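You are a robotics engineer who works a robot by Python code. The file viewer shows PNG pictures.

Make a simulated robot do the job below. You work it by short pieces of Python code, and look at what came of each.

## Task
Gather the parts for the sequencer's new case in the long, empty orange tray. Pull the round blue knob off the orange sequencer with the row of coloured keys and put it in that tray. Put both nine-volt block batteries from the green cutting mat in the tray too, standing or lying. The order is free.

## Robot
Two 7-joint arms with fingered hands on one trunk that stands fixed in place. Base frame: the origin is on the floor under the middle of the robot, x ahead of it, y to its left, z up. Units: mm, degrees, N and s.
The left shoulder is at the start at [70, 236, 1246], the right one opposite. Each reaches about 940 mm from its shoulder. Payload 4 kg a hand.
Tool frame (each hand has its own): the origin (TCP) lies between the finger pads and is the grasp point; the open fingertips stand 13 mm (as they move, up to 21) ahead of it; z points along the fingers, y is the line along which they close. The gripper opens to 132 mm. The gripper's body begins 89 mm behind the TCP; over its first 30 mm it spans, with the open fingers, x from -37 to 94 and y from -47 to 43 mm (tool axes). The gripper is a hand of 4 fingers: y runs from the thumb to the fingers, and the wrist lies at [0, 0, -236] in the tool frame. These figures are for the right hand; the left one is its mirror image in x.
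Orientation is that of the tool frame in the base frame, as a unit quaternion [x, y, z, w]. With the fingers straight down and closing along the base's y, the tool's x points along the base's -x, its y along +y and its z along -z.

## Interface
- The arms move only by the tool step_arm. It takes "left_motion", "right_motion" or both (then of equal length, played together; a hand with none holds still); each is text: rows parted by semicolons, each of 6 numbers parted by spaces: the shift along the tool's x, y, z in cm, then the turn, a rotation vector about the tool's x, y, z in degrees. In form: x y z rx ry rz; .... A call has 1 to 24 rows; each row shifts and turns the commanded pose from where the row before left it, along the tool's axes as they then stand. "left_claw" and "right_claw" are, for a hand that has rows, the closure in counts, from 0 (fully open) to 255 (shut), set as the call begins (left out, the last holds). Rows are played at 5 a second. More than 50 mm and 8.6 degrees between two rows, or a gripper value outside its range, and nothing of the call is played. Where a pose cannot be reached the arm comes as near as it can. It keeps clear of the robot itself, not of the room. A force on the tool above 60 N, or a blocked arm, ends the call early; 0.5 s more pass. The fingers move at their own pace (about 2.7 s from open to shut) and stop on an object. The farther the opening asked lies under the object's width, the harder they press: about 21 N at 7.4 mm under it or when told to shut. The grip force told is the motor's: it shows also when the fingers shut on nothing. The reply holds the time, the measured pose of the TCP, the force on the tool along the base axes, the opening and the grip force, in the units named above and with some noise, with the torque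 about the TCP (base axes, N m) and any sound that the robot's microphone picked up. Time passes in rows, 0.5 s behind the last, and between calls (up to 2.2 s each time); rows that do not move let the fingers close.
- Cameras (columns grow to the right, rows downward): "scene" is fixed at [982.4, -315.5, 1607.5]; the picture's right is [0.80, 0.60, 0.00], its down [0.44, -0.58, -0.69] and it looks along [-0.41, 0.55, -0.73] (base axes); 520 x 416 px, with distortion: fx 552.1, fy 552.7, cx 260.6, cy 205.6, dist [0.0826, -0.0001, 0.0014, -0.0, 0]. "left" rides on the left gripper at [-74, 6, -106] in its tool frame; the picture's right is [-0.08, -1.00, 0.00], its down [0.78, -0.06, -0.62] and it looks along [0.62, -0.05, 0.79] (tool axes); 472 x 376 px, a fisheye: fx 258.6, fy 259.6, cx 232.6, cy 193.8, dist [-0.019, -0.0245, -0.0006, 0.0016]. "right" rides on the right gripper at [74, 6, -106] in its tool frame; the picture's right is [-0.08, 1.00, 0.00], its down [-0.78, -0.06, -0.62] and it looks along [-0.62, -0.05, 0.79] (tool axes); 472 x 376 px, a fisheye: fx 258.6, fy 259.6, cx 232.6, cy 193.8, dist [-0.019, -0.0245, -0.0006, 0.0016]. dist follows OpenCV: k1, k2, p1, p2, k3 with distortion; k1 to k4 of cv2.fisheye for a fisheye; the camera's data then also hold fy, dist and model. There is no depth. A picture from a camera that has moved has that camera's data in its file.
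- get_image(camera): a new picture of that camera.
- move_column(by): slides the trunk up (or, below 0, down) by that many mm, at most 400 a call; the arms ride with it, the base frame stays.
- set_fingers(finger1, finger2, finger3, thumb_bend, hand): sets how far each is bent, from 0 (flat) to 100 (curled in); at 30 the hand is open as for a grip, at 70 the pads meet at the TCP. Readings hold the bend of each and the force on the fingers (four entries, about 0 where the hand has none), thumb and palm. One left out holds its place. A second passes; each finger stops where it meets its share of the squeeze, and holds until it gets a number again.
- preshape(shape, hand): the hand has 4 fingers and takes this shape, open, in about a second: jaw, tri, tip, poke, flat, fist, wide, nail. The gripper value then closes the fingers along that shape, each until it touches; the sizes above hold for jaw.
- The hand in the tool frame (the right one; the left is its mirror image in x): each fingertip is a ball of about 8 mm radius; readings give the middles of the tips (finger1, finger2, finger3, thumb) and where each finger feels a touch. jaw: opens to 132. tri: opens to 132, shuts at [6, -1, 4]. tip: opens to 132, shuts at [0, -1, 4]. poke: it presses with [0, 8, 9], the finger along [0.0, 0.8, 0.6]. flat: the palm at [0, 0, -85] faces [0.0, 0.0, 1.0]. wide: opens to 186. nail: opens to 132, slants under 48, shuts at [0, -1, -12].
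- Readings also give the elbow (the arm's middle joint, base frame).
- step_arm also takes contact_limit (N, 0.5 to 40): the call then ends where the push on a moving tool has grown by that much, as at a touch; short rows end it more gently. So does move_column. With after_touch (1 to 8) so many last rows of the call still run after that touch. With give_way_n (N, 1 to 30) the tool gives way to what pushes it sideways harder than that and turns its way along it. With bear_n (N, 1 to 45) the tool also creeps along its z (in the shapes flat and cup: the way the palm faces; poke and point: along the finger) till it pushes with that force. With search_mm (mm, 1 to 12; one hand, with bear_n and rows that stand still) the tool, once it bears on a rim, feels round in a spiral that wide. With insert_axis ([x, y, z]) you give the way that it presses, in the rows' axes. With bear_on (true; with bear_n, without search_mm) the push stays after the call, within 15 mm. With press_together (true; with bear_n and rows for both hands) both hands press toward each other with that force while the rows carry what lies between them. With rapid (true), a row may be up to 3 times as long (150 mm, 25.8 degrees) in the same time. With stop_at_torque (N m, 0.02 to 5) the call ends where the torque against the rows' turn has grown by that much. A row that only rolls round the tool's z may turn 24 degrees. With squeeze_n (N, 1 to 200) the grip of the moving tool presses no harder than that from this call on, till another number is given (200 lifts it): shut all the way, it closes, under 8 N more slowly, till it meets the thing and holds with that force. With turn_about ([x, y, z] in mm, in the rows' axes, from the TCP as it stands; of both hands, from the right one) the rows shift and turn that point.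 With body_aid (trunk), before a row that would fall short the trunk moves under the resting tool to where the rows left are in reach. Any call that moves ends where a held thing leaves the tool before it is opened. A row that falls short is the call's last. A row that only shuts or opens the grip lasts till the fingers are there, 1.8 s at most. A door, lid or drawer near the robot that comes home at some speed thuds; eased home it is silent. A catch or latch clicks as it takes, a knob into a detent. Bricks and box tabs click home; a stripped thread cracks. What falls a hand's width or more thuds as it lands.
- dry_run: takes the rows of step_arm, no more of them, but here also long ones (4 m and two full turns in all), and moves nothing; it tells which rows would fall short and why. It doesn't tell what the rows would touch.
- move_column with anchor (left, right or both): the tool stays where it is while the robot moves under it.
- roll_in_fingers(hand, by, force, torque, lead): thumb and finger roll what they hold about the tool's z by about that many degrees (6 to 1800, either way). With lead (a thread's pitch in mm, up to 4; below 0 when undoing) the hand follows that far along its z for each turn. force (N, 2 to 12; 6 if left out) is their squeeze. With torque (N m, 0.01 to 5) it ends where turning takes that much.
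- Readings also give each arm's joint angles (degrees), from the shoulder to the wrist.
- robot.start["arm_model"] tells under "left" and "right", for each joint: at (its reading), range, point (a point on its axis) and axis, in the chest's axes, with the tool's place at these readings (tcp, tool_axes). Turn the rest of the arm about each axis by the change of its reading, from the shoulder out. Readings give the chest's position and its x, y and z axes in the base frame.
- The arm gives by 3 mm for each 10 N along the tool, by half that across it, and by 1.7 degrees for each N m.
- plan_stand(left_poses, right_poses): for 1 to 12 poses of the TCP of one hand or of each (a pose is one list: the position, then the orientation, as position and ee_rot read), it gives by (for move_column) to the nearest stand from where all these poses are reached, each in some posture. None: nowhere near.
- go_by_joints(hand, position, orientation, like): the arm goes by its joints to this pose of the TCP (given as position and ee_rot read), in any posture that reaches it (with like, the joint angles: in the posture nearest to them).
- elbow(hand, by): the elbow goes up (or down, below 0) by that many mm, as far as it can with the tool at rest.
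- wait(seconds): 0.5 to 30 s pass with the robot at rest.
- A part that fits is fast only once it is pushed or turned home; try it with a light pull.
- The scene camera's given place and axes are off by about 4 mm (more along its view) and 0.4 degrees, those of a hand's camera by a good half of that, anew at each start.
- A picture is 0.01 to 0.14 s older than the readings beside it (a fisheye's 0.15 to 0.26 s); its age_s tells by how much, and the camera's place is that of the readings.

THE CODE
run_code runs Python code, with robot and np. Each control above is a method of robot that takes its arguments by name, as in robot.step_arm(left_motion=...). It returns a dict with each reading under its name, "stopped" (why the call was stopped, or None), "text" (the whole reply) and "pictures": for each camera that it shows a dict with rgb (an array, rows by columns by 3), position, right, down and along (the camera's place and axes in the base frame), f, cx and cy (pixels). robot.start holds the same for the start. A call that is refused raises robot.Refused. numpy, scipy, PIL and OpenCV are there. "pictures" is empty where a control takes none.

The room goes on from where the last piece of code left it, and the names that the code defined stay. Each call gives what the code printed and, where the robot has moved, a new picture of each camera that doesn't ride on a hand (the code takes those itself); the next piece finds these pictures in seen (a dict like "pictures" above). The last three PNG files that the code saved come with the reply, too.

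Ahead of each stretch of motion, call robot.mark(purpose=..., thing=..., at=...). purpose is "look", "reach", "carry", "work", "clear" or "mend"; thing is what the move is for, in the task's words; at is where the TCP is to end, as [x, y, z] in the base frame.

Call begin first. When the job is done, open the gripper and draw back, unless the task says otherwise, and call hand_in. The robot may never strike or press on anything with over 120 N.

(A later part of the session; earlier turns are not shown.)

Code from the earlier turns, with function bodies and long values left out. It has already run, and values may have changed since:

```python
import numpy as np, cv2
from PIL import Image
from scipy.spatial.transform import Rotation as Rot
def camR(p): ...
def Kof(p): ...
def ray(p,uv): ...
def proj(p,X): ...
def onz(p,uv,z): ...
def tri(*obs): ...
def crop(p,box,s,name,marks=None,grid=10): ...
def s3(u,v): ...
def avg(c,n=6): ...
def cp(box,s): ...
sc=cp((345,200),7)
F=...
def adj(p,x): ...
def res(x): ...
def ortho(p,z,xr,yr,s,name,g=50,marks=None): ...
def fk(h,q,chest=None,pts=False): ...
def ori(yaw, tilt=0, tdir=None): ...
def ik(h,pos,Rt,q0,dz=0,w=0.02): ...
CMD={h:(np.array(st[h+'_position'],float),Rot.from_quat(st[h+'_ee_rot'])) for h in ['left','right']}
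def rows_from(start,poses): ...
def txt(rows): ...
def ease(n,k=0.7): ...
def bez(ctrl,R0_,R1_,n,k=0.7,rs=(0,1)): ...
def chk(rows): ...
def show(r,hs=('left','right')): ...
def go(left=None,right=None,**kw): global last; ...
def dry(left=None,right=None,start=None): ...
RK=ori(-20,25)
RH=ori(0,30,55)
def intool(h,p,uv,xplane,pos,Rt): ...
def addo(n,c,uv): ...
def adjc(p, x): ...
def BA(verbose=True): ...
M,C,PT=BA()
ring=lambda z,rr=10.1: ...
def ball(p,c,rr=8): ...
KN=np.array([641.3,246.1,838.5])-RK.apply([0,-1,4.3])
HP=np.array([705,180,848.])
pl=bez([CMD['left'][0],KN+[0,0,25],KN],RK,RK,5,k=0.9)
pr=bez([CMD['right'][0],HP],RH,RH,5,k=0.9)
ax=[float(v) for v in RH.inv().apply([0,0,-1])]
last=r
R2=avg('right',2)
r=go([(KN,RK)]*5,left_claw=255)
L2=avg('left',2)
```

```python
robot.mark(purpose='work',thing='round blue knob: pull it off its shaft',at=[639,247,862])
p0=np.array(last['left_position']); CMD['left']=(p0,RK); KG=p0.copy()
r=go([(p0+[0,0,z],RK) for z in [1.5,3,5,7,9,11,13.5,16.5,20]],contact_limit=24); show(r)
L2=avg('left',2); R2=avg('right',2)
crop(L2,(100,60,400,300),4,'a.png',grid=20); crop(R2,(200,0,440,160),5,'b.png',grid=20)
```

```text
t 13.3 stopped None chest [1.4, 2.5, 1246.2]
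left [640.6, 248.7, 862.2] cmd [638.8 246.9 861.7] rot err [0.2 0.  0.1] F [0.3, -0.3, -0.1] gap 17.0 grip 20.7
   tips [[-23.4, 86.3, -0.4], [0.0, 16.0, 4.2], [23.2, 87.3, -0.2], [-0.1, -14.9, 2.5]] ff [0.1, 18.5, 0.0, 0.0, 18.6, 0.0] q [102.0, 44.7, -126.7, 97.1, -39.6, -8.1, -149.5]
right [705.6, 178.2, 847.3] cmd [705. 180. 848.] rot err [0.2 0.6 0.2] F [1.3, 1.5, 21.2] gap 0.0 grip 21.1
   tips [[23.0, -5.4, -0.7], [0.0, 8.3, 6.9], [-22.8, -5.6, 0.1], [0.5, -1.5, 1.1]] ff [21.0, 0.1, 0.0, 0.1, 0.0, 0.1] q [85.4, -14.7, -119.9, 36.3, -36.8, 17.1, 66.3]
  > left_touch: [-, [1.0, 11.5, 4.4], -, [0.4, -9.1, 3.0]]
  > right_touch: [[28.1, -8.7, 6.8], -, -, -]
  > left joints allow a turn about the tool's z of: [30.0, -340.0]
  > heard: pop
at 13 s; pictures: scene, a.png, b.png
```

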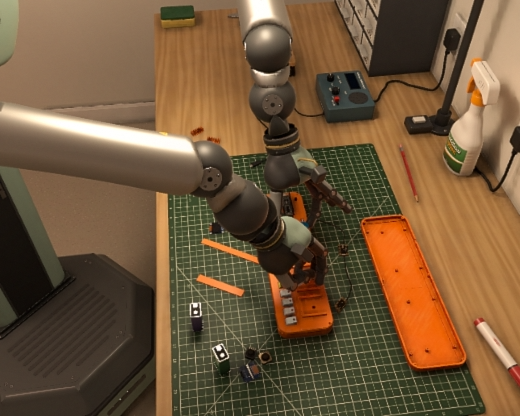

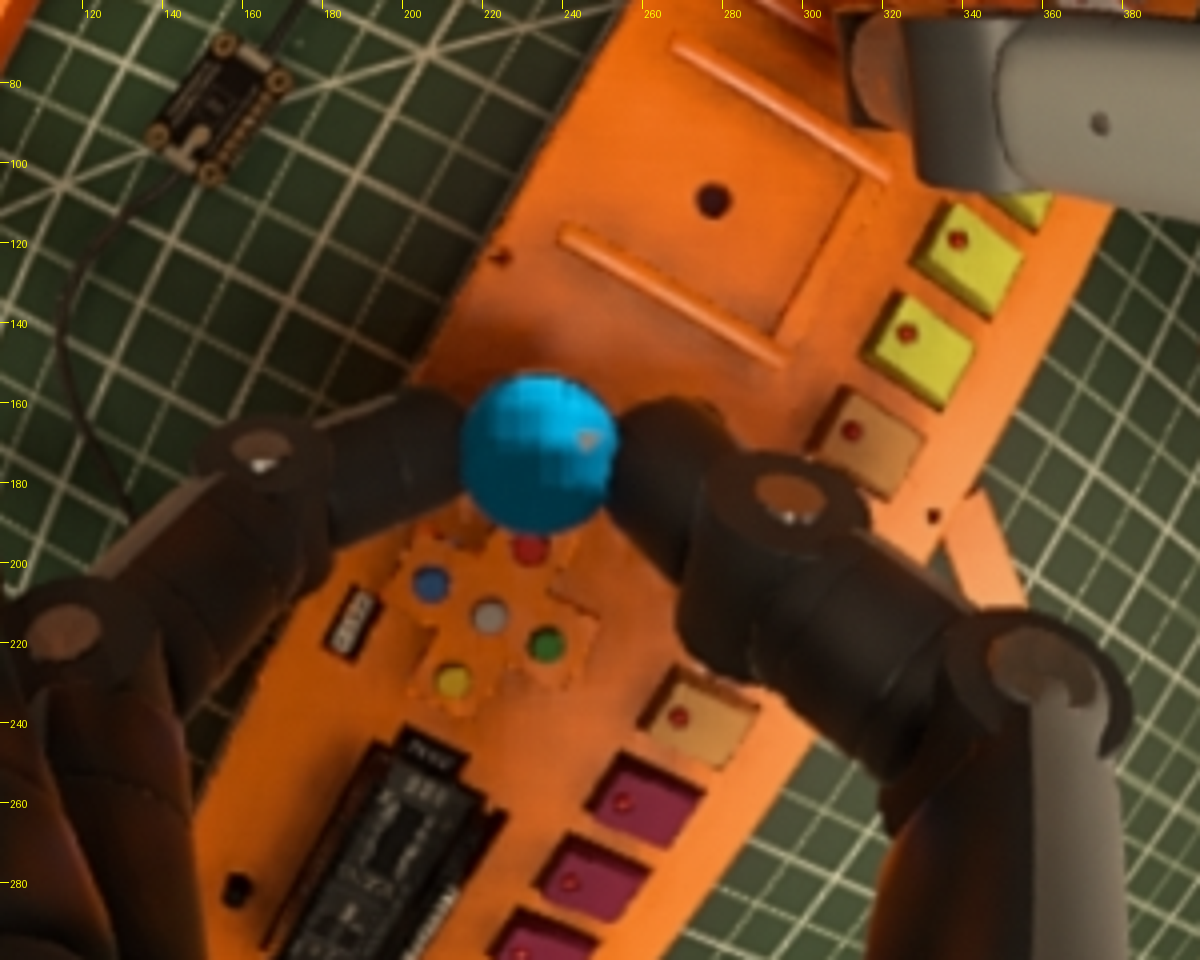

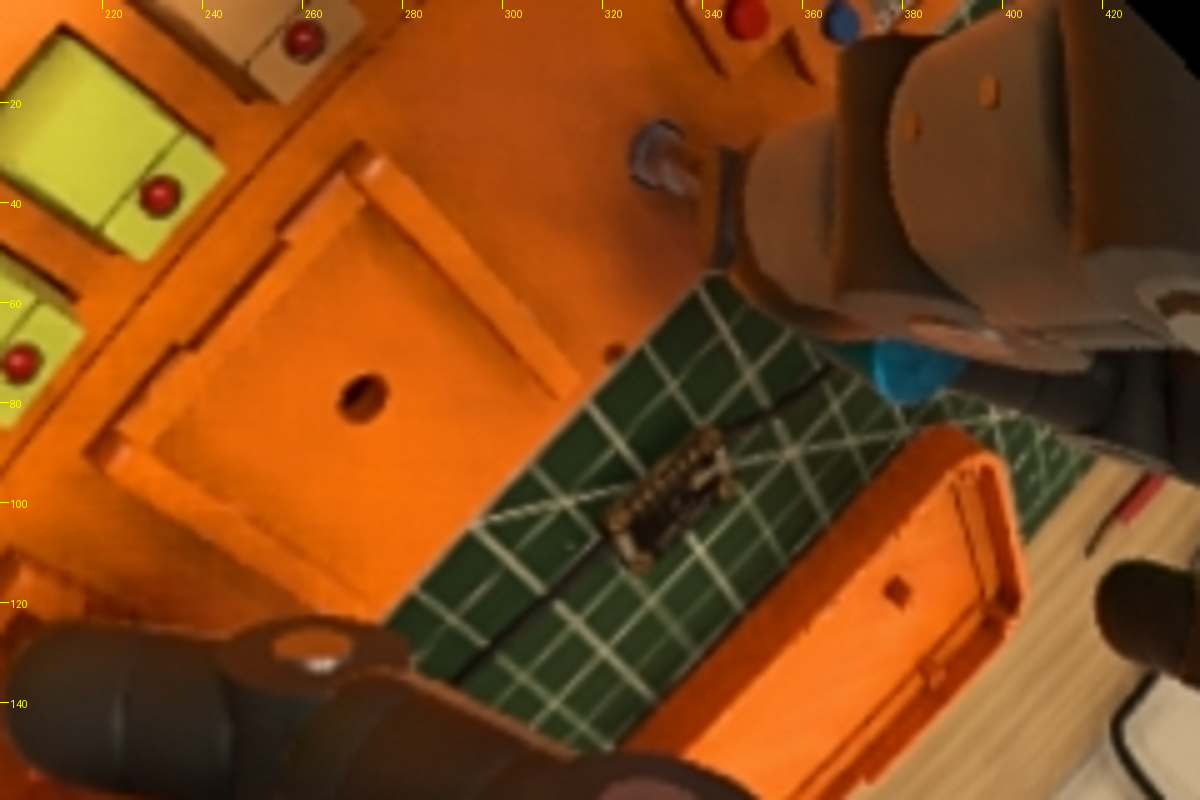

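```python
ims=[]
for z in (816,820):
    row=[np.array(ortho(C[c],z,(690,860),(250,430),3,None,g=25)) for c in ('S','L1')]+[np.array(ortho(adjc(R2,M['R']),z,(690,860),(250,430),3,None,g=25))]
    ims.append(np.hstack(row))
Image.fromarray(np.vstack(ims)).save('a.png')
print(tri((C['S'],sc(157,224)),(C['L1'],s3(276,323))))
print(tri((C['S'],sc(420,203)),(C['L1'],s3(131,240))))
ims=[]
for z in (849,):
    for (x,y) in ((599,7),(679,-24)):
        ims.append(np.hstack([np.array(ortho(C[c],z,(x-30,x+30),(y-30,y+30),8,None,g=10)) for c in ('S','R','L')]))
Image.fromarray(np.vstack(ims)).save('b.png')
```

```text
(array([723.9, 346.7, 813.2]), [array([-0.1,  0.1]), array([-0.3, -0. ])])
(array([776.6, 395.3, 814.5]), [array([ 0., -0.]), array([ 0.1, -0. ])])
at 13 s; pictures: a.png, b.png
```

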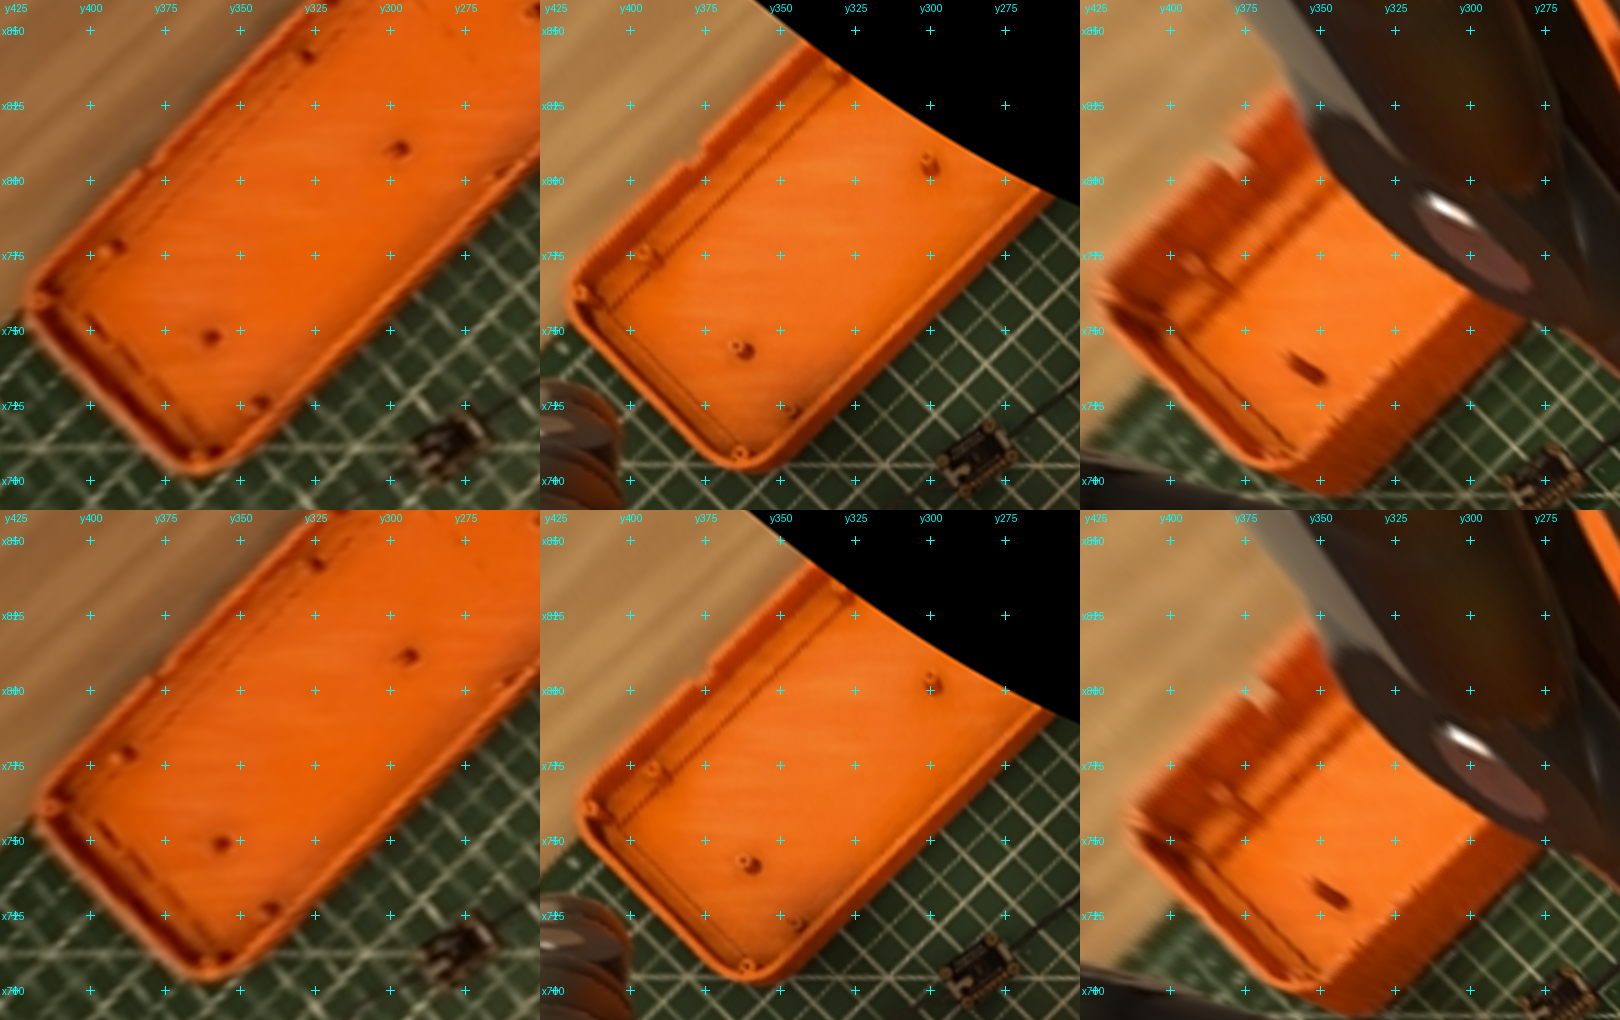

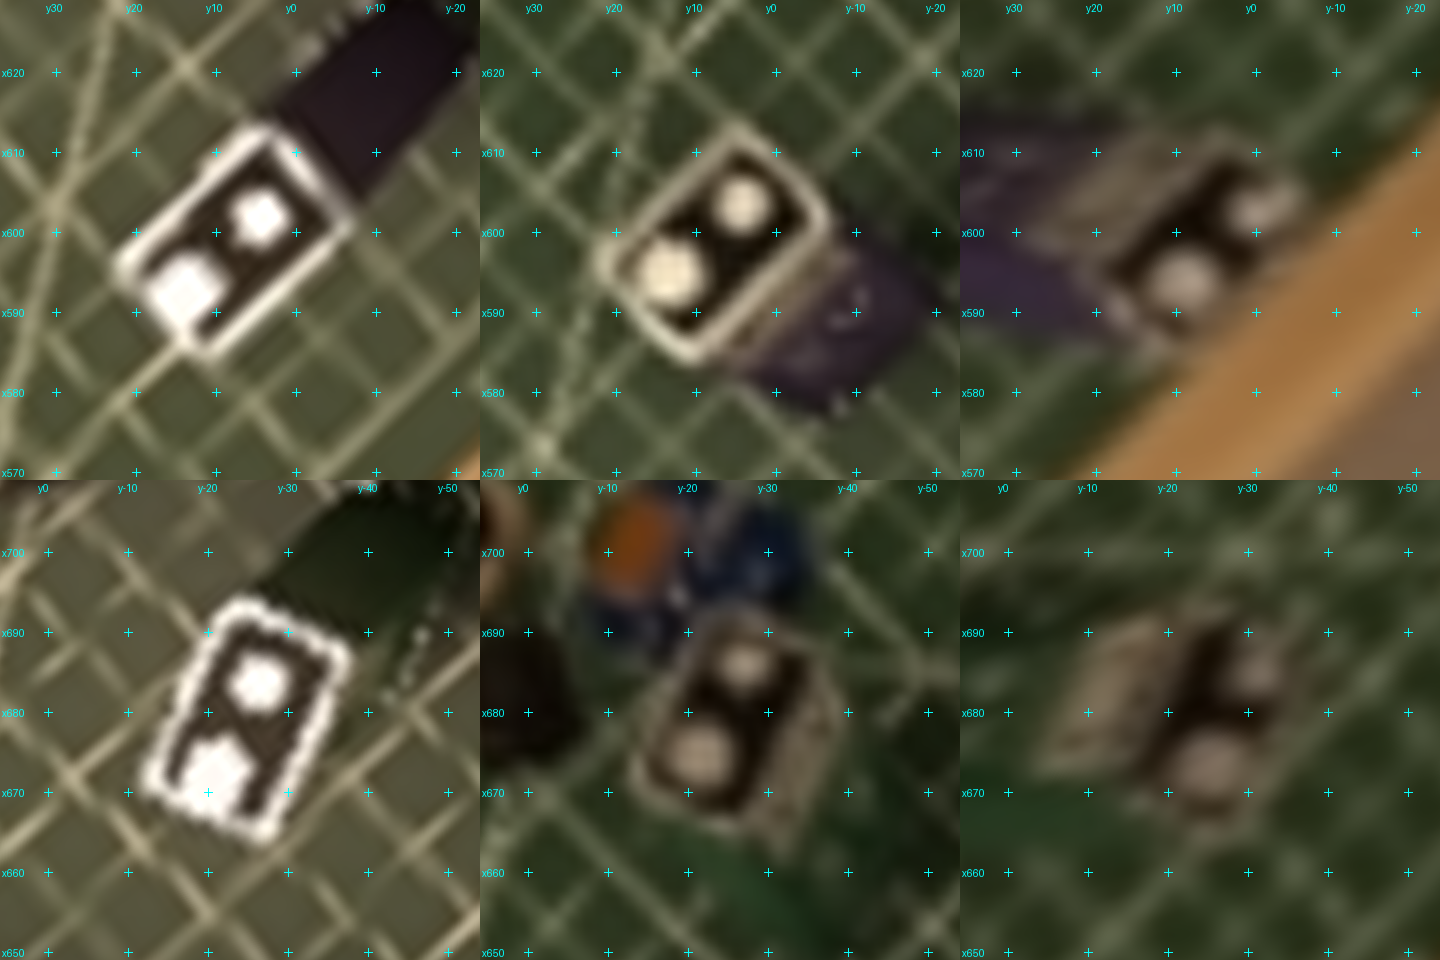

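```python
U=np.array([1,-1,0])/2**.5; V=np.array([1,1,0])/2**.5; T0=np.array([734.5,387,0])
def tray(u,v,z): return T0+U*u+V*v+[0,0,z]
RP=ori(-25,20)*Rot.from_euler('x',-6,degrees=True)
print(np.round(RP.as_matrix(),2).tolist())
for t in ([23,86,0],[-23,86,0],[0,16,4],[0,-15,2.5]): print(t,RP.apply(t))
kb=RK.inv().apply(np.array([641.5,246.5,831.3])-KG); print('knob bottom in tool',kb,RP.apply(kb))
KP=tray(47,3,807.5)-RP.apply(kb); print(KP)
CMD['left']=(np.array(last['left_position']),RK)
CMD['right']=(np.array(last['right_position'])-[0,0,4],RH)
pl=bez([CMD['left'][0],[645,252,900],KP+[-15,-12,85],KP+[0,0,18]],RK,RP,14)
pr=bez([CMD['right'][0],[700,170,960],[640,0,1060],[560,-190,1080]],RH,ori(0,0),14,k=.8,rs=(.1,1))
dry(pl+[(KP,RP)],pr+[pr[-1]])
print(chk(rows_from(CMD['right'],pr)),[p[0] for p in pr[:4]])
print(ik('left',KP,RP,np.array(last['left_joint angles'])))
```

```text
[[-0.85, 0.39, 0.35], [0.4, 0.92, -0.05], [-0.34, 0.1, -0.93]]
[23, 86, 0] [13.8 87.9  0.6]
[-23, 86, 0] [52.9 69.7 16.3]
[0, 16, 4] [ 7.6 14.5 -2.2]
[0, -15, 2.5] [ -4.9 -13.9  -3.8]
knob bottom in tool [ 2.   0.5 10.6] [  2.3   0.8 -10.5]
[767.6 355.1 818. ]
left (15, np.float64(19.5), np.float64(0.8))
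right (15, np.float64(50.8), np.float64(3.4))
every row is in reach
left fingertips at the last pose, as now bent (base frame): [[820.0, 425.0, 834.0], [774.0, 369.0, 816.0], [781.0, 444.0, 818.0], [762.0, 341.0, 813.0]]
right fingertips at the last pose, as now bent (base frame): [[536.0, -196.0, 1075.0], [559.0, -181.0, 1067.0], [582.0, -196.0, 1074.0], [559.0, -192.0, 1073.0]]
(14, np.float64(50.8), np.float64(3.4)) [array([704.8, 176.8, 855.1]), array([702.6, 171.6, 875.9]), array([697.7, 159.4, 903.4]), array([689.5, 138.1, 933.9])]
(array([  91.4,   26.2, -136.4,   47.6,  -33.2,   20.3, -164.3]), np.float64(0.01580738248185808), np.float64(0.004340497263835511), array([ 391.7,  370.4, 1230.8]))
at 13 s; pictures: scene
```

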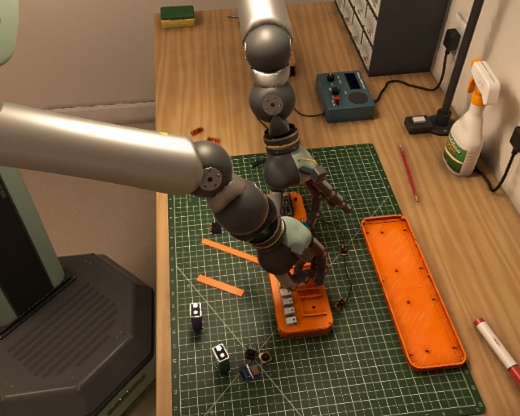

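```python
pl=bez([CMD['left'][0],[645,252,900],KP+[-15,-12,85],KP+[0,0,16]],RK,RP,15)
pr=bez([CMD['right'][0],[700,170,960],[640,0,1060],[560,-190,1080]],RH,ori(0,0),15,k=.8,rs=(.1,1))
print(chk(rows_from(CMD['right'],pr)))
robot.mark(purpose='carry',thing='round blue knob to the orange tray',at=[float(v) for v in KP])
r=go(pl,pr); show(r)
L3=avg('left',2); S3=avg('scene',3)
crop(L3,(0,0,472,376),3,'a.png',grid=50); crop(S3,(160,120,480,400),4,'b.png',grid=20)
```

```text
(15, np.float64(47.7), np.float64(3.2))
t 17.5 stopped None chest [5.6, 0.6, 1246.7]
left [766.7, 351.7, 834.1] cmd [767.6 355.1 834. ] rot err [-0.  -0.1  0.1] F [-0.7, 0.3, -0.5] gap 16.9 grip 21.3
   tips [[-23.4, 86.3, -0.4], [0.0, 16.0, 4.2], [23.2, 87.3, -0.2], [-0.1, -14.9, 2.5]] ff [0.0, 18.1, 0.0, 0.1, 18.3, 0.0] q [93.5, 28.9, -132.5, 52.0, -37.1, 17.0, -166.5]
right [559.1, -189.3, 1076.0] cmd [ 560. -190. 1080.] rot err [-0.1  0.  -0.1] F [-1.3, -0.3, -0.2] gap 0.0 grip 21.5
   tips [[23.6, -4.2, 0.5], [0.0, 8.3, 6.9], [-22.8, -4.8, 1.2], [0.5, -1.5, 1.1]] ff [0.0, 0.0, 0.1, 0.1, 0.0, 0.1] q [127.6, 28.6, -122.1, 95.3, -74.9, 30.9, 61.7]
  > left_touch: [-, [-0.5, 10.3, 4.0], -, [-0.5, -9.0, 3.0]]
  > left joints allow a turn about the tool's z of: [10.0, -360.0]
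  > right joints allow a turn about the tool's z of: [110.0, -240.0]
at 18 s; pictures: scene, a.png, b.png
```

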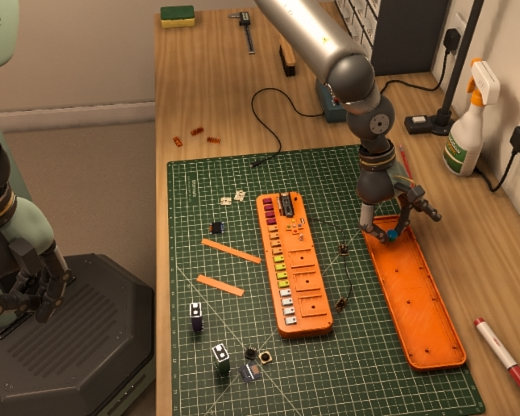

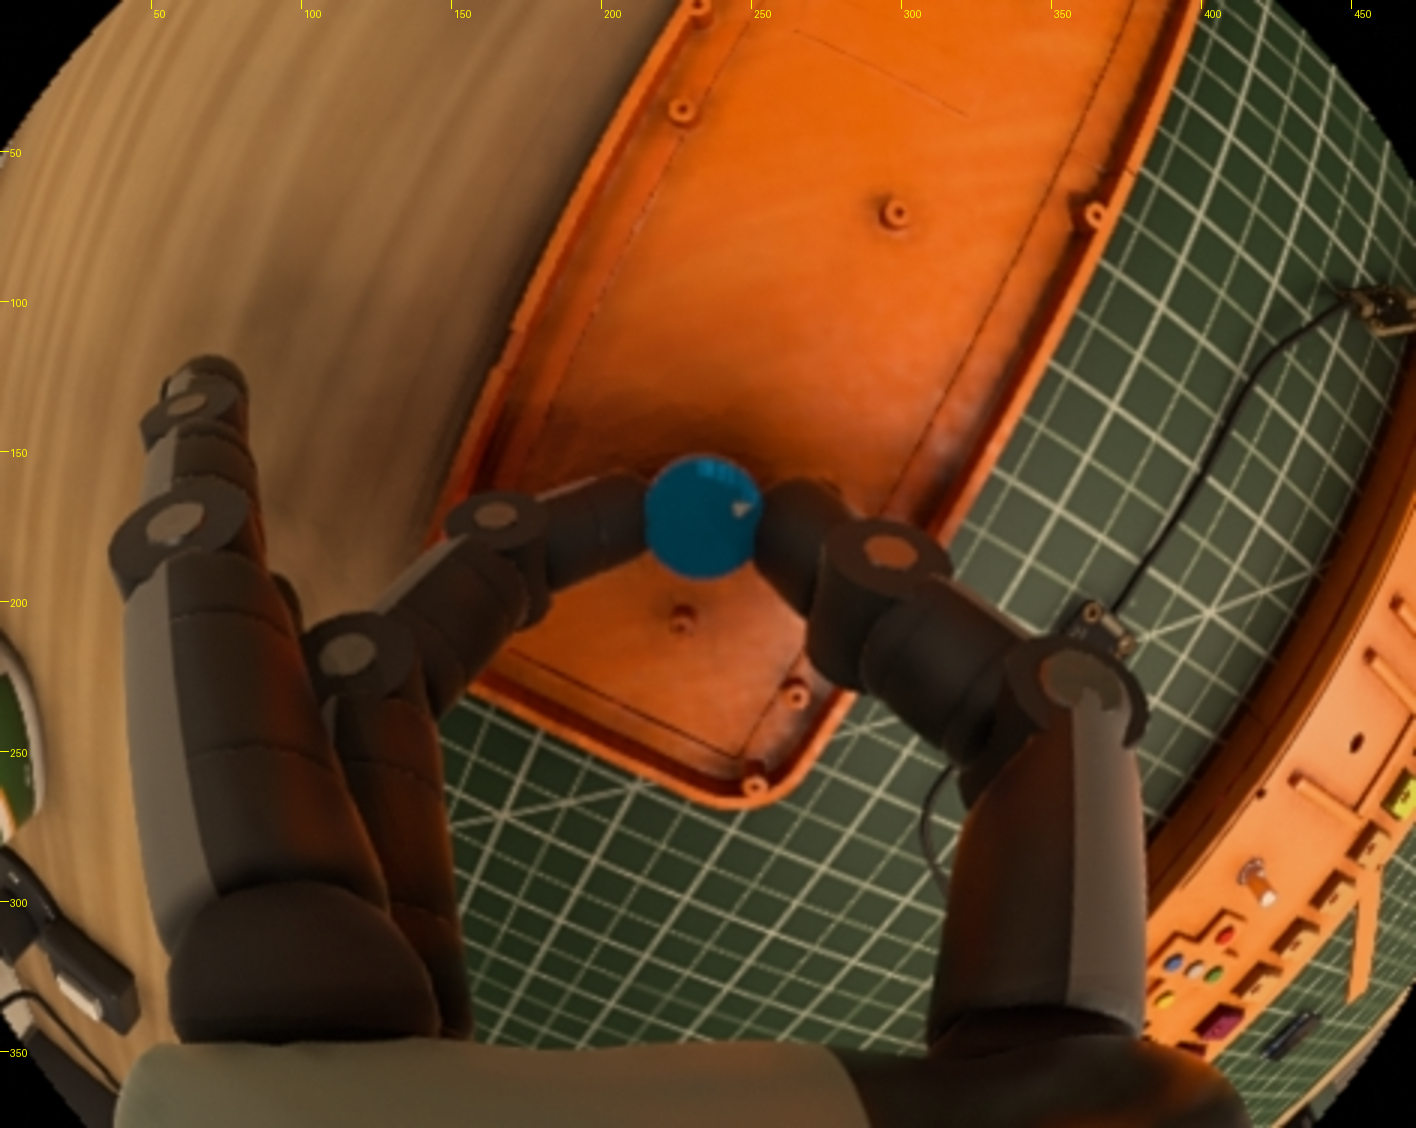

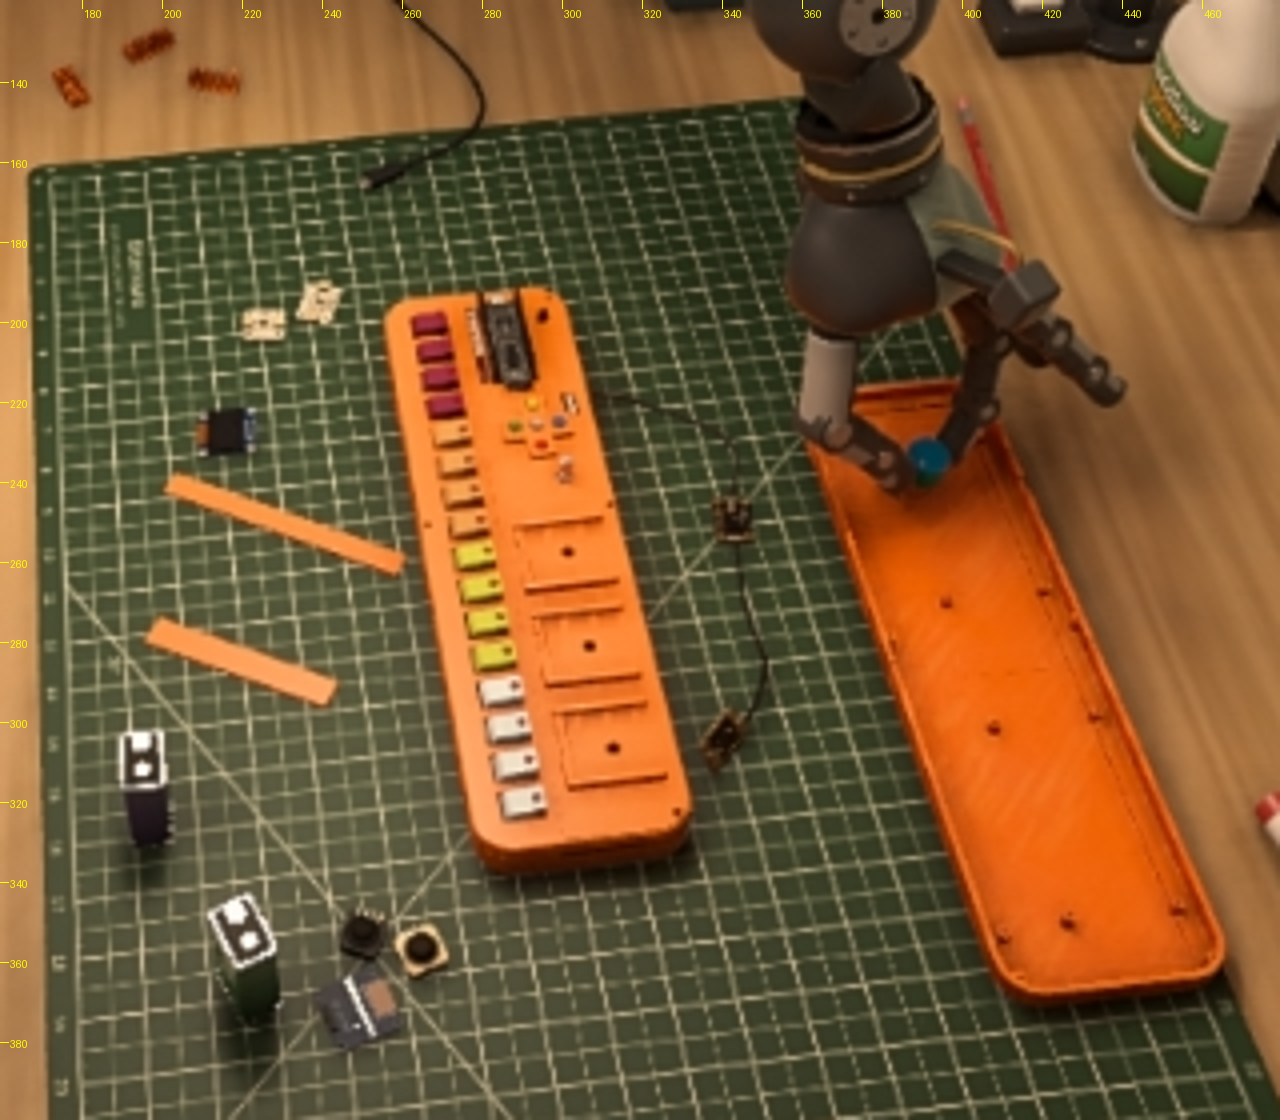

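```python
p0=np.array(last['left_position']); CMD['left']=(p0,RP)
ps=[(p0+[0.3*d/17,1.5*d/17,-d],RP) for d in [4.5,9,12,14,15.5,17,18]]
r=go(ps,[CMD['right']]*len(ps),right_claw=0,contact_limit=2.5); show(r)
L3=avg('left',2)
crop(L3,(100,60,400,300),4,'a.png',grid=20)
```

```text
t 21.3 stopped stopped in row 4 (left hand): the force on the tool changed by as much as was asked; the commanded pose now lies on the row's line, as far along as the tool got chest [6.0, 0.7, 1246.7]
left [766.3, 354.9, 823.5] cmd [766.3 354.9 823.5] rot err [0. 0. 0.] F [0.3, 0.4, 0.4] gap 17.0 grip 21.1
   tips [[-23.4, 86.3, -0.4], [0.0, 16.0, 4.2], [23.2, 87.3, -0.2], [-0.1, -14.9, 2.5]] ff [0.0, 19.1, 0.0, 0.0, 19.4, 0.0] q [92.3, 28.6, -132.6, 50.8, -36.3, 17.2, -166.7]
right [559.5, -189.2, 1075.6] cmd [ 559.5 -189.2 1075.6] rot err [0. 0. 0.] F [0.1, -0.5, 0.1] gap 131.8 grip 0.2
   tips [[23.6, 73.6, 5.5], [-0.3, 73.6, 6.0], [-23.7, 73.3, 6.5], [-1.1, -75.9, 4.2]] ff [0.0, 0.0, 0.0, 0.1, 0.1, 0.0] q [127.6, 28.6, -122.1, 95.3, -74.8, 30.9, 61.7]
  > left_touch: [-, [-0.5, 11.5, 4.0], -, [0.0, -7.8, 3.1]]
  > left joints allow a turn about the tool's z of: [10.0, -360.0]
  > right joints allow a turn about the tool's z of: [110.0, -240.0]
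  > stopped in row 4 (left hand): the force on the tool changed by as much as was asked; the commanded pose now lies on the row's line, as far along as the tool got
at 21 s; pictures: scene, a.png
```

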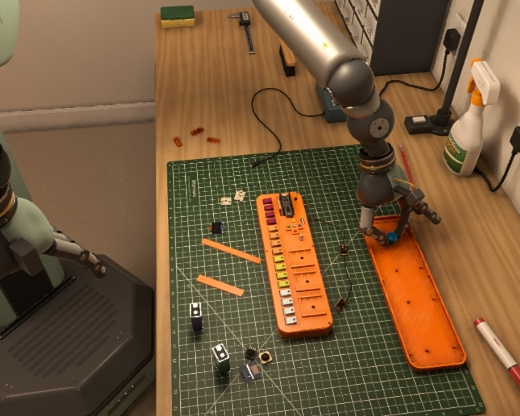

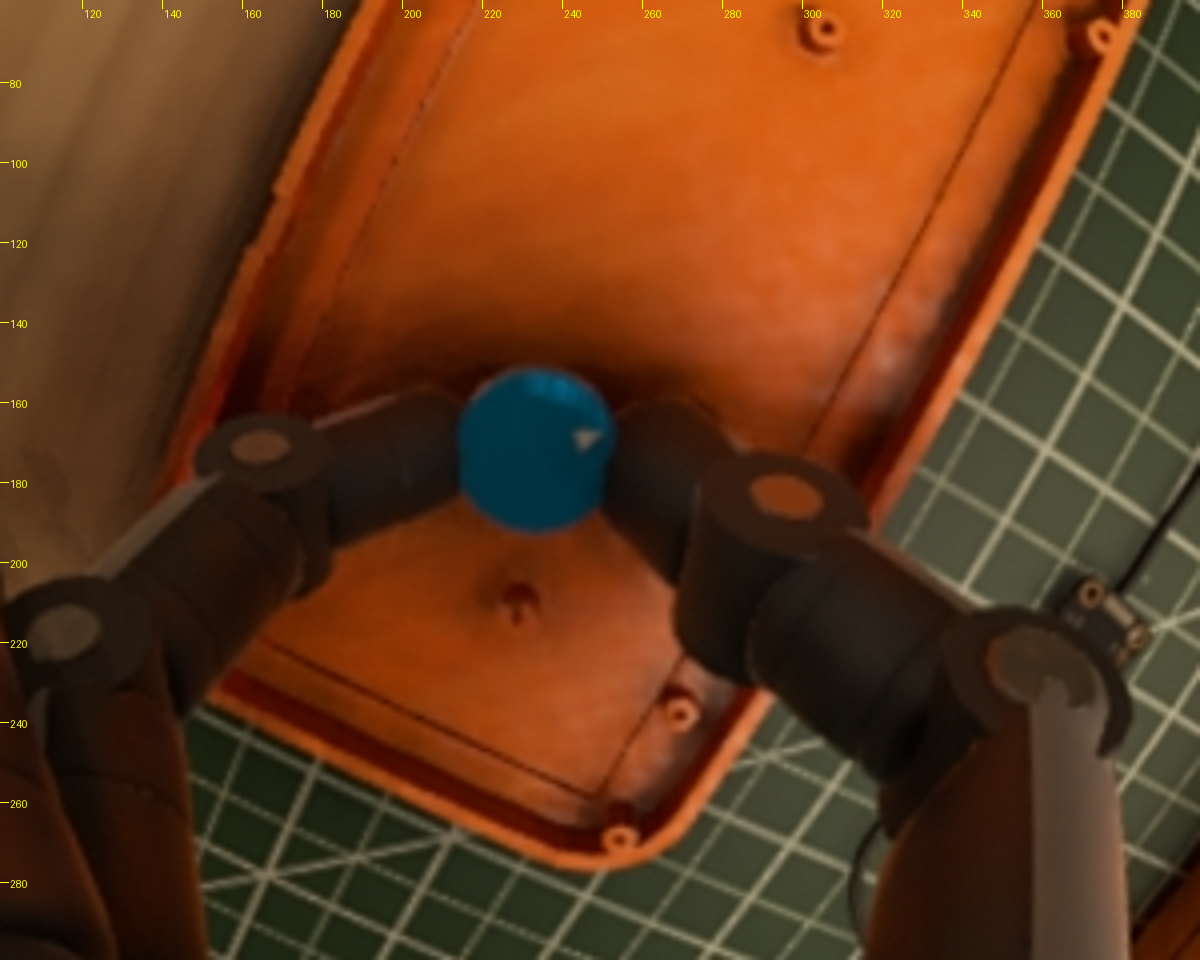

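```python
RB1=ori(-46.5,30); B1=np.array([598.6,7.4,839.5])-RB1.apply([0,-.5,4])
RB2=ori(-25,30); B2=np.array([679.2,-25,839.5])-RB2.apply([0,-.5,4])
RT=ori(-20,30); TA=tray(134,7,841.5)-RT.apply([0,-.5,4]); TB=tray(88,4,841.5)-RT.apply([0,-.5,4])
q=np.array(last['left_joint angles'])
for nm,p,Q in [('B1',B1,RB1),('B2',B2,RB2),('TA',TA,RT),('TB',TB,RT)]: print(nm,p,ik('left',p,Q,q))
p0=CMD['left'][0]
pl=bez([p0,p0+[-3,-3,130],[625,90,960],B1+[0,0,48]],RP,RB1,16,k=.8,rs=(.1,.95))
dry(pl+[(B1,RB1)])
print([p[0] for p in pl])
```

```text
B1 [597.6   9.2 843. ] (array([  95.7,   23. , -123. ,   97.2,  -31.7,  -11.5, -155.8]), np.float64(0.005830711902509586), np.float64(0.00197948943322665), array([ 400.2,  347.6, 1261.5]))
B2 [677.6 -23.7 843. ] (array([  92.1,    9.3, -118.6,   77.3,  -41.2,  -13.1, -136.6]), np.float64(0.005524229234530262), np.float64(0.0020068127441424284), array([ 417.6,  265.4, 1243. ]))
TA [832.5 298.4 845. ] (array([  85.9,   19.4, -129. ,   32. ,  -28.6,   25.5, -162. ]), np.float64(0.009858200811209148), np.float64(0.0021529916937661937), array([ 403.5,  328.5, 1201.6]))
TB [797.8 328.8 845. ] (array([  89.9,   30.3, -126.8,   49. ,  -29. ,   17.5, -163.9]), np.float64(0.0004848900200071415), np.float64(0.00025356697707150963), array([ 382.6,  389.9, 1226.1]))
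left (17, np.float64(48.0), np.float64(2.8))
every row is in reach
left fingertips at the last pose, as now bent (base frame): [[674.0, 55.0, 855.0], [610.0, 20.0, 840.0], [647.0, 84.0, 832.0], [587.0, -1.0, 841.0]]
[array([765.9, 354.3, 832.4]), array([764. , 351.1, 847.6]), array([759.2, 342.2, 867. ]), array([750.3, 325.6, 887. ]), array([737.6, 301.5, 904.5]), array([722.1, 271.8, 918. ]), array([704.9, 238.3, 927.4]), array([686.9, 202.9, 932.8]), array([669. , 167. , 934.5]), array([651.9, 132.2, 932.9]), array([636.5,  99.8, 928.4]), array([623.2,  71. , 921.6]), array([612.5,  47. , 913.2]), array([604.8,  28.5, 904.2]), array([600. ,  16. , 896.3]), array([597.6,   9.2, 891. ])]
at 21 s; pictures: scene
```

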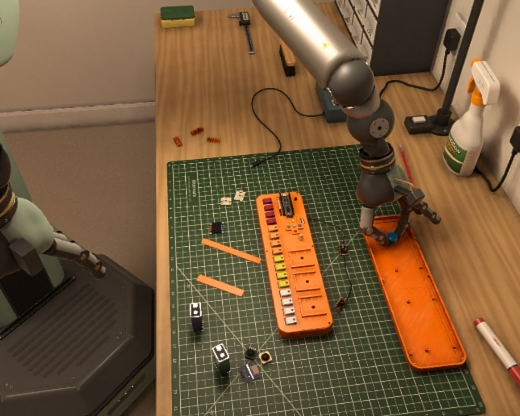

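```python
robot.mark(purpose='clear',thing='round blue knob: let it go in the tray',at=[float(v) for v in p0])
r=go([(p0,RP)],left_claw=192); show(r,['left'])
L3=avg('left',1); crop(L3,(100,60,400,300),3,'a.png',grid=20)
if r['left_finger_gap']>27:
    robot.mark(purpose='reach',thing='purple nine-volt battery',at=[float(v) for v in B1])
    r=go(pl); show(r,['left'])
    L4=avg('left',4); S4=avg('scene',3)
    crop(L4,(100,40,400,300),4,'b.png',grid=20); crop(S4,(160,120,480,400),4,'c.png',grid=20)
```

```text
t 22.0 stopped None chest [5.6, 0.5, 1246.7]
left [765.9, 355.4, 824.3] cmd [766.3 354.9 823.5] rot err [ 0.1 -0.1 -0.1] F [0.0, 0.3, 0.3] gap 20.2 grip 0.1
   tips [[-23.4, 86.3, -0.4], [0.1, 18.5, 4.9], [23.2, 87.3, -0.2], [-0.7, -16.9, 2.4]] ff [0.1, 0.6, 0.0, 0.0, 0.9, 0.0] q [92.2, 28.5, -132.7, 50.3, -36.2, 17.5, -166.8]
  > left_touch: [-, [-1.7, 11.6, 5.1], -, [1.4, -9.8, 4.9]]
  > left joints allow a turn about the tool's z of: [10.0, -360.0]
at 22 s; pictures: scene, a.png
```

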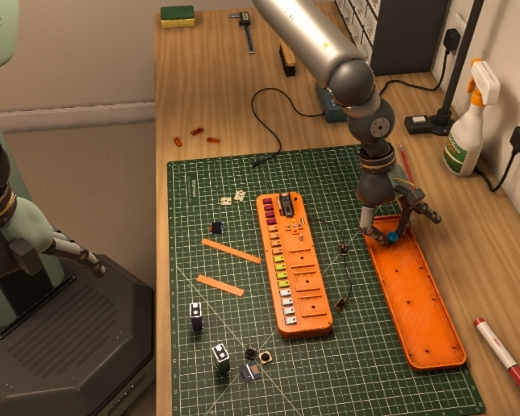

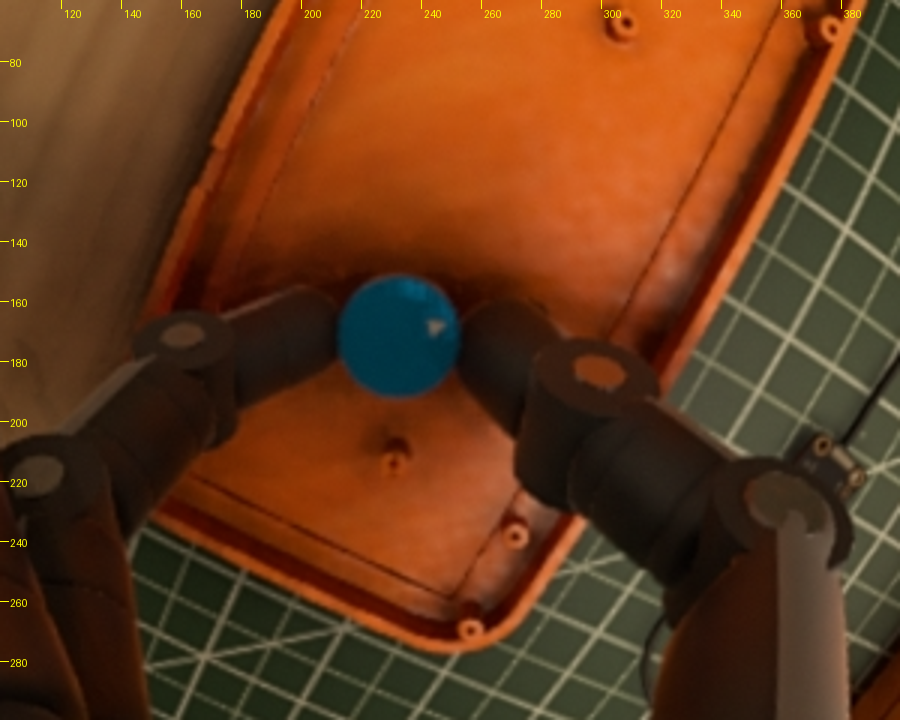

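```python
L3=avg('left',2); crop(L3,(100,60,400,300),4,'a.png',grid=20)
```

```text
at 22 s; pictures: a.png
```

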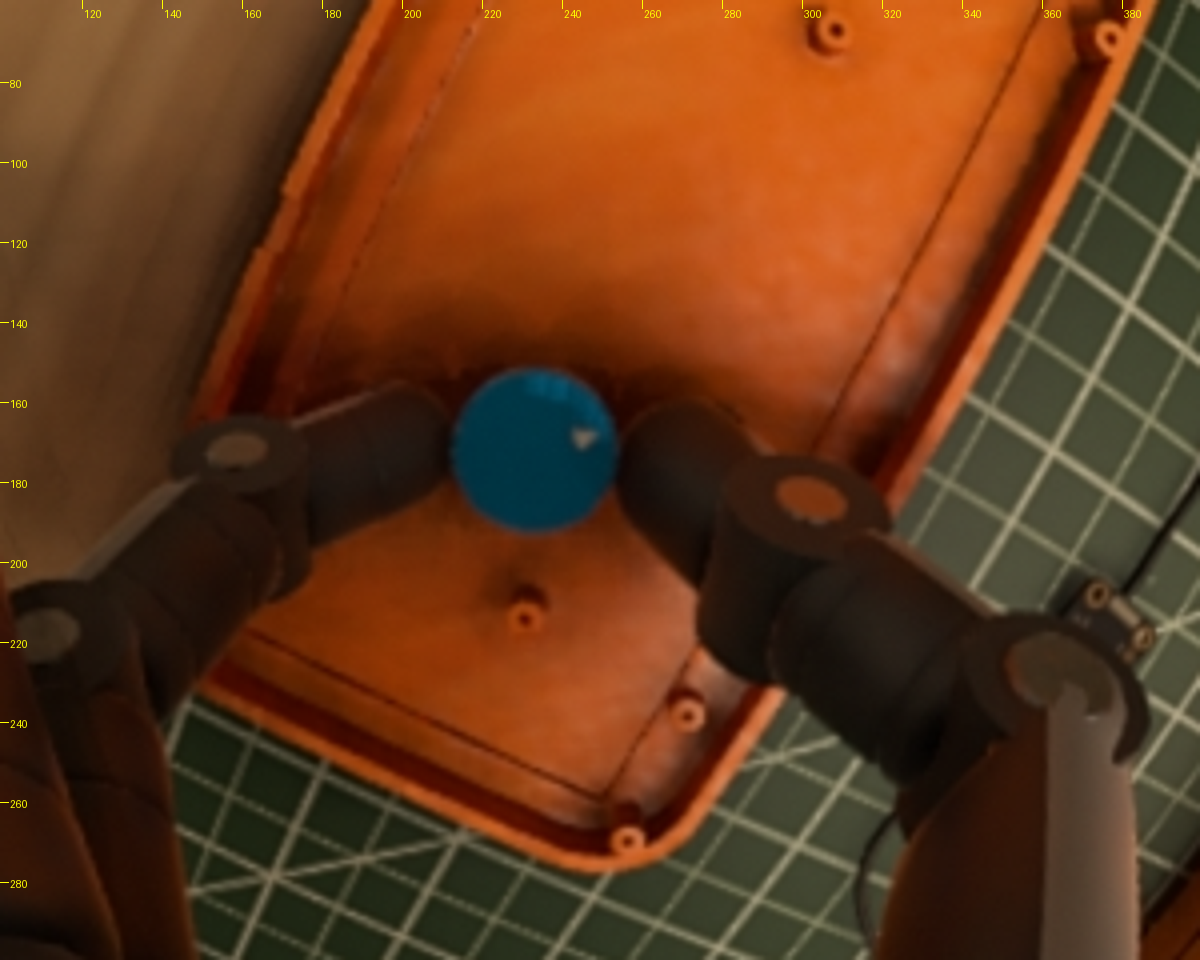

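```python
robot.mark(purpose='reach',thing='purple nine-volt battery',at=[float(v) for v in B1])
r=go([(p0,RP)]*2+pl); show(r,['left'])
L4=avg('left',4); S4=avg('scene',3)
crop(L4,(100,40,400,300),4,'b.png',grid=20); crop(S4,(160,120,480,400),4,'c.png',grid=20)
```

```text
t 27.1 stopped None chest [3.7, -0.7, 1248.6]
left [597.7, 9.8, 890.7] cmd [597.6   9.2 891. ] rot err [-0.2  0.  -0.2] F [-0.4, -0.7, -0.1] gap 32.8 grip 0.0
   tips [[-22.8, 102.3, -12.2], [0.5, 23.4, 5.2], [22.9, 102.4, -12.2], [-0.1, -25.3, 4.1]] ff [0.0, 0.0, 0.0, 0.1, 0.1, 0.1] q [100.9, 25.1, -120.9, 101.6, -35.8, -9.9, -152.9]
  > left joints allow a turn about the tool's z of: [30.0, -350.0]
at 27 s; pictures: scene, b.png, c.png
```

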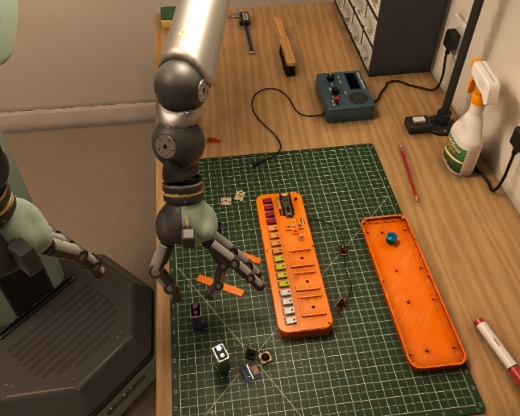

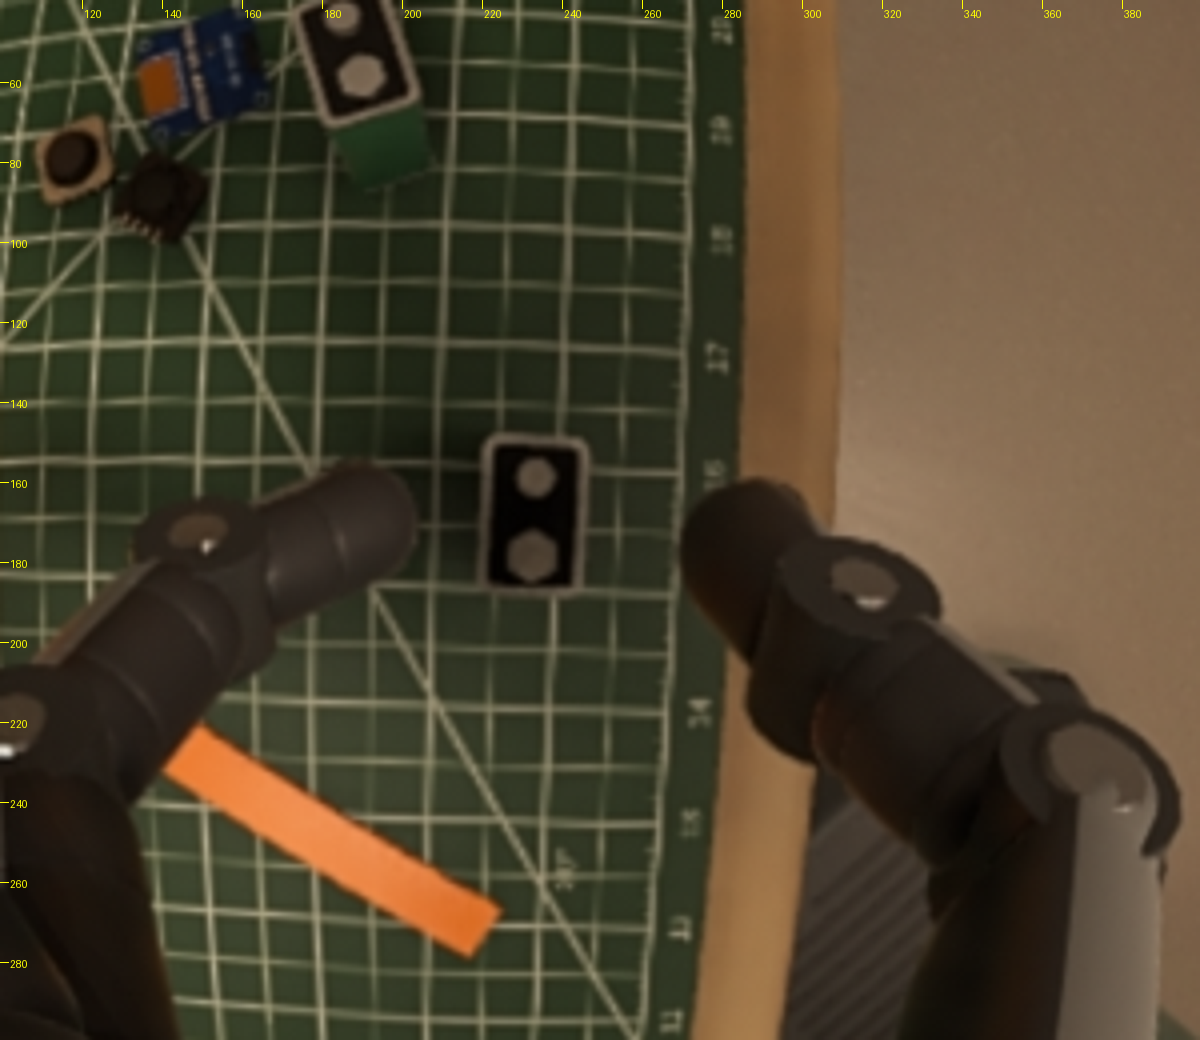

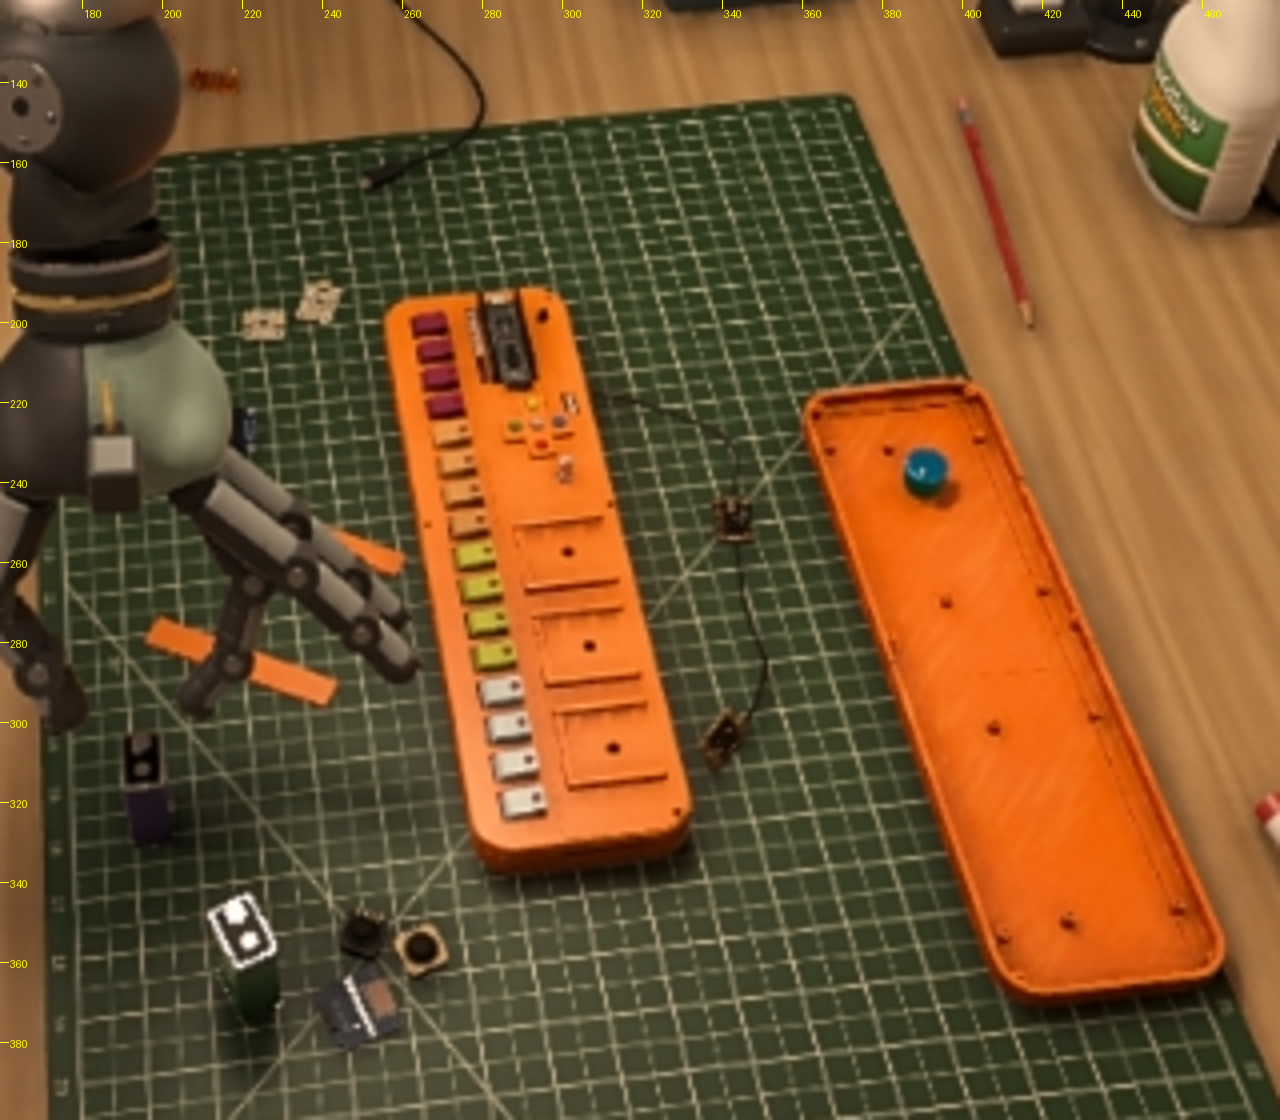

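```python
l4=cp((100,40),4); c4=adjc(L4,M['L'])
cs=onz(c4,[l4(483,433),l4(590,437),l4(584,598),l4(477,592)],849.5); print(cs,cs.mean(0))
d=(cs[0]+cs[1]-cs[2]-cs[3])/2; print(np.degrees(np.arctan2(d[1],d[0])),np.linalg.norm(d),np.linalg.norm(cs[0]-cs[1]))
print(tri((c4,l4(533,515)),(C['S'],F['b1']['S']),(C['R'],F['b1']['R'])))
ortho(c4,849.5,(570,710),(-55,35),8,'a.png',g=10,marks=[[598.6,7.4],[679.2,-25]])
```

```text
[[615.2   5.1 849.5]
 [602.9  -7.3 849.5]
 [584.1  11.3 849.5]
 [596.9  23.5 849.5]] [599.8   8.2 849.5]
-44.971993278391174 26.177451122409128 17.43283485882222
(array([599. ,   8. , 848.8]), [array([1.1, 0.6]), array([0.3, 0.1]), array([0.1, 0.2])])
at 27 s; pictures: a.png
```

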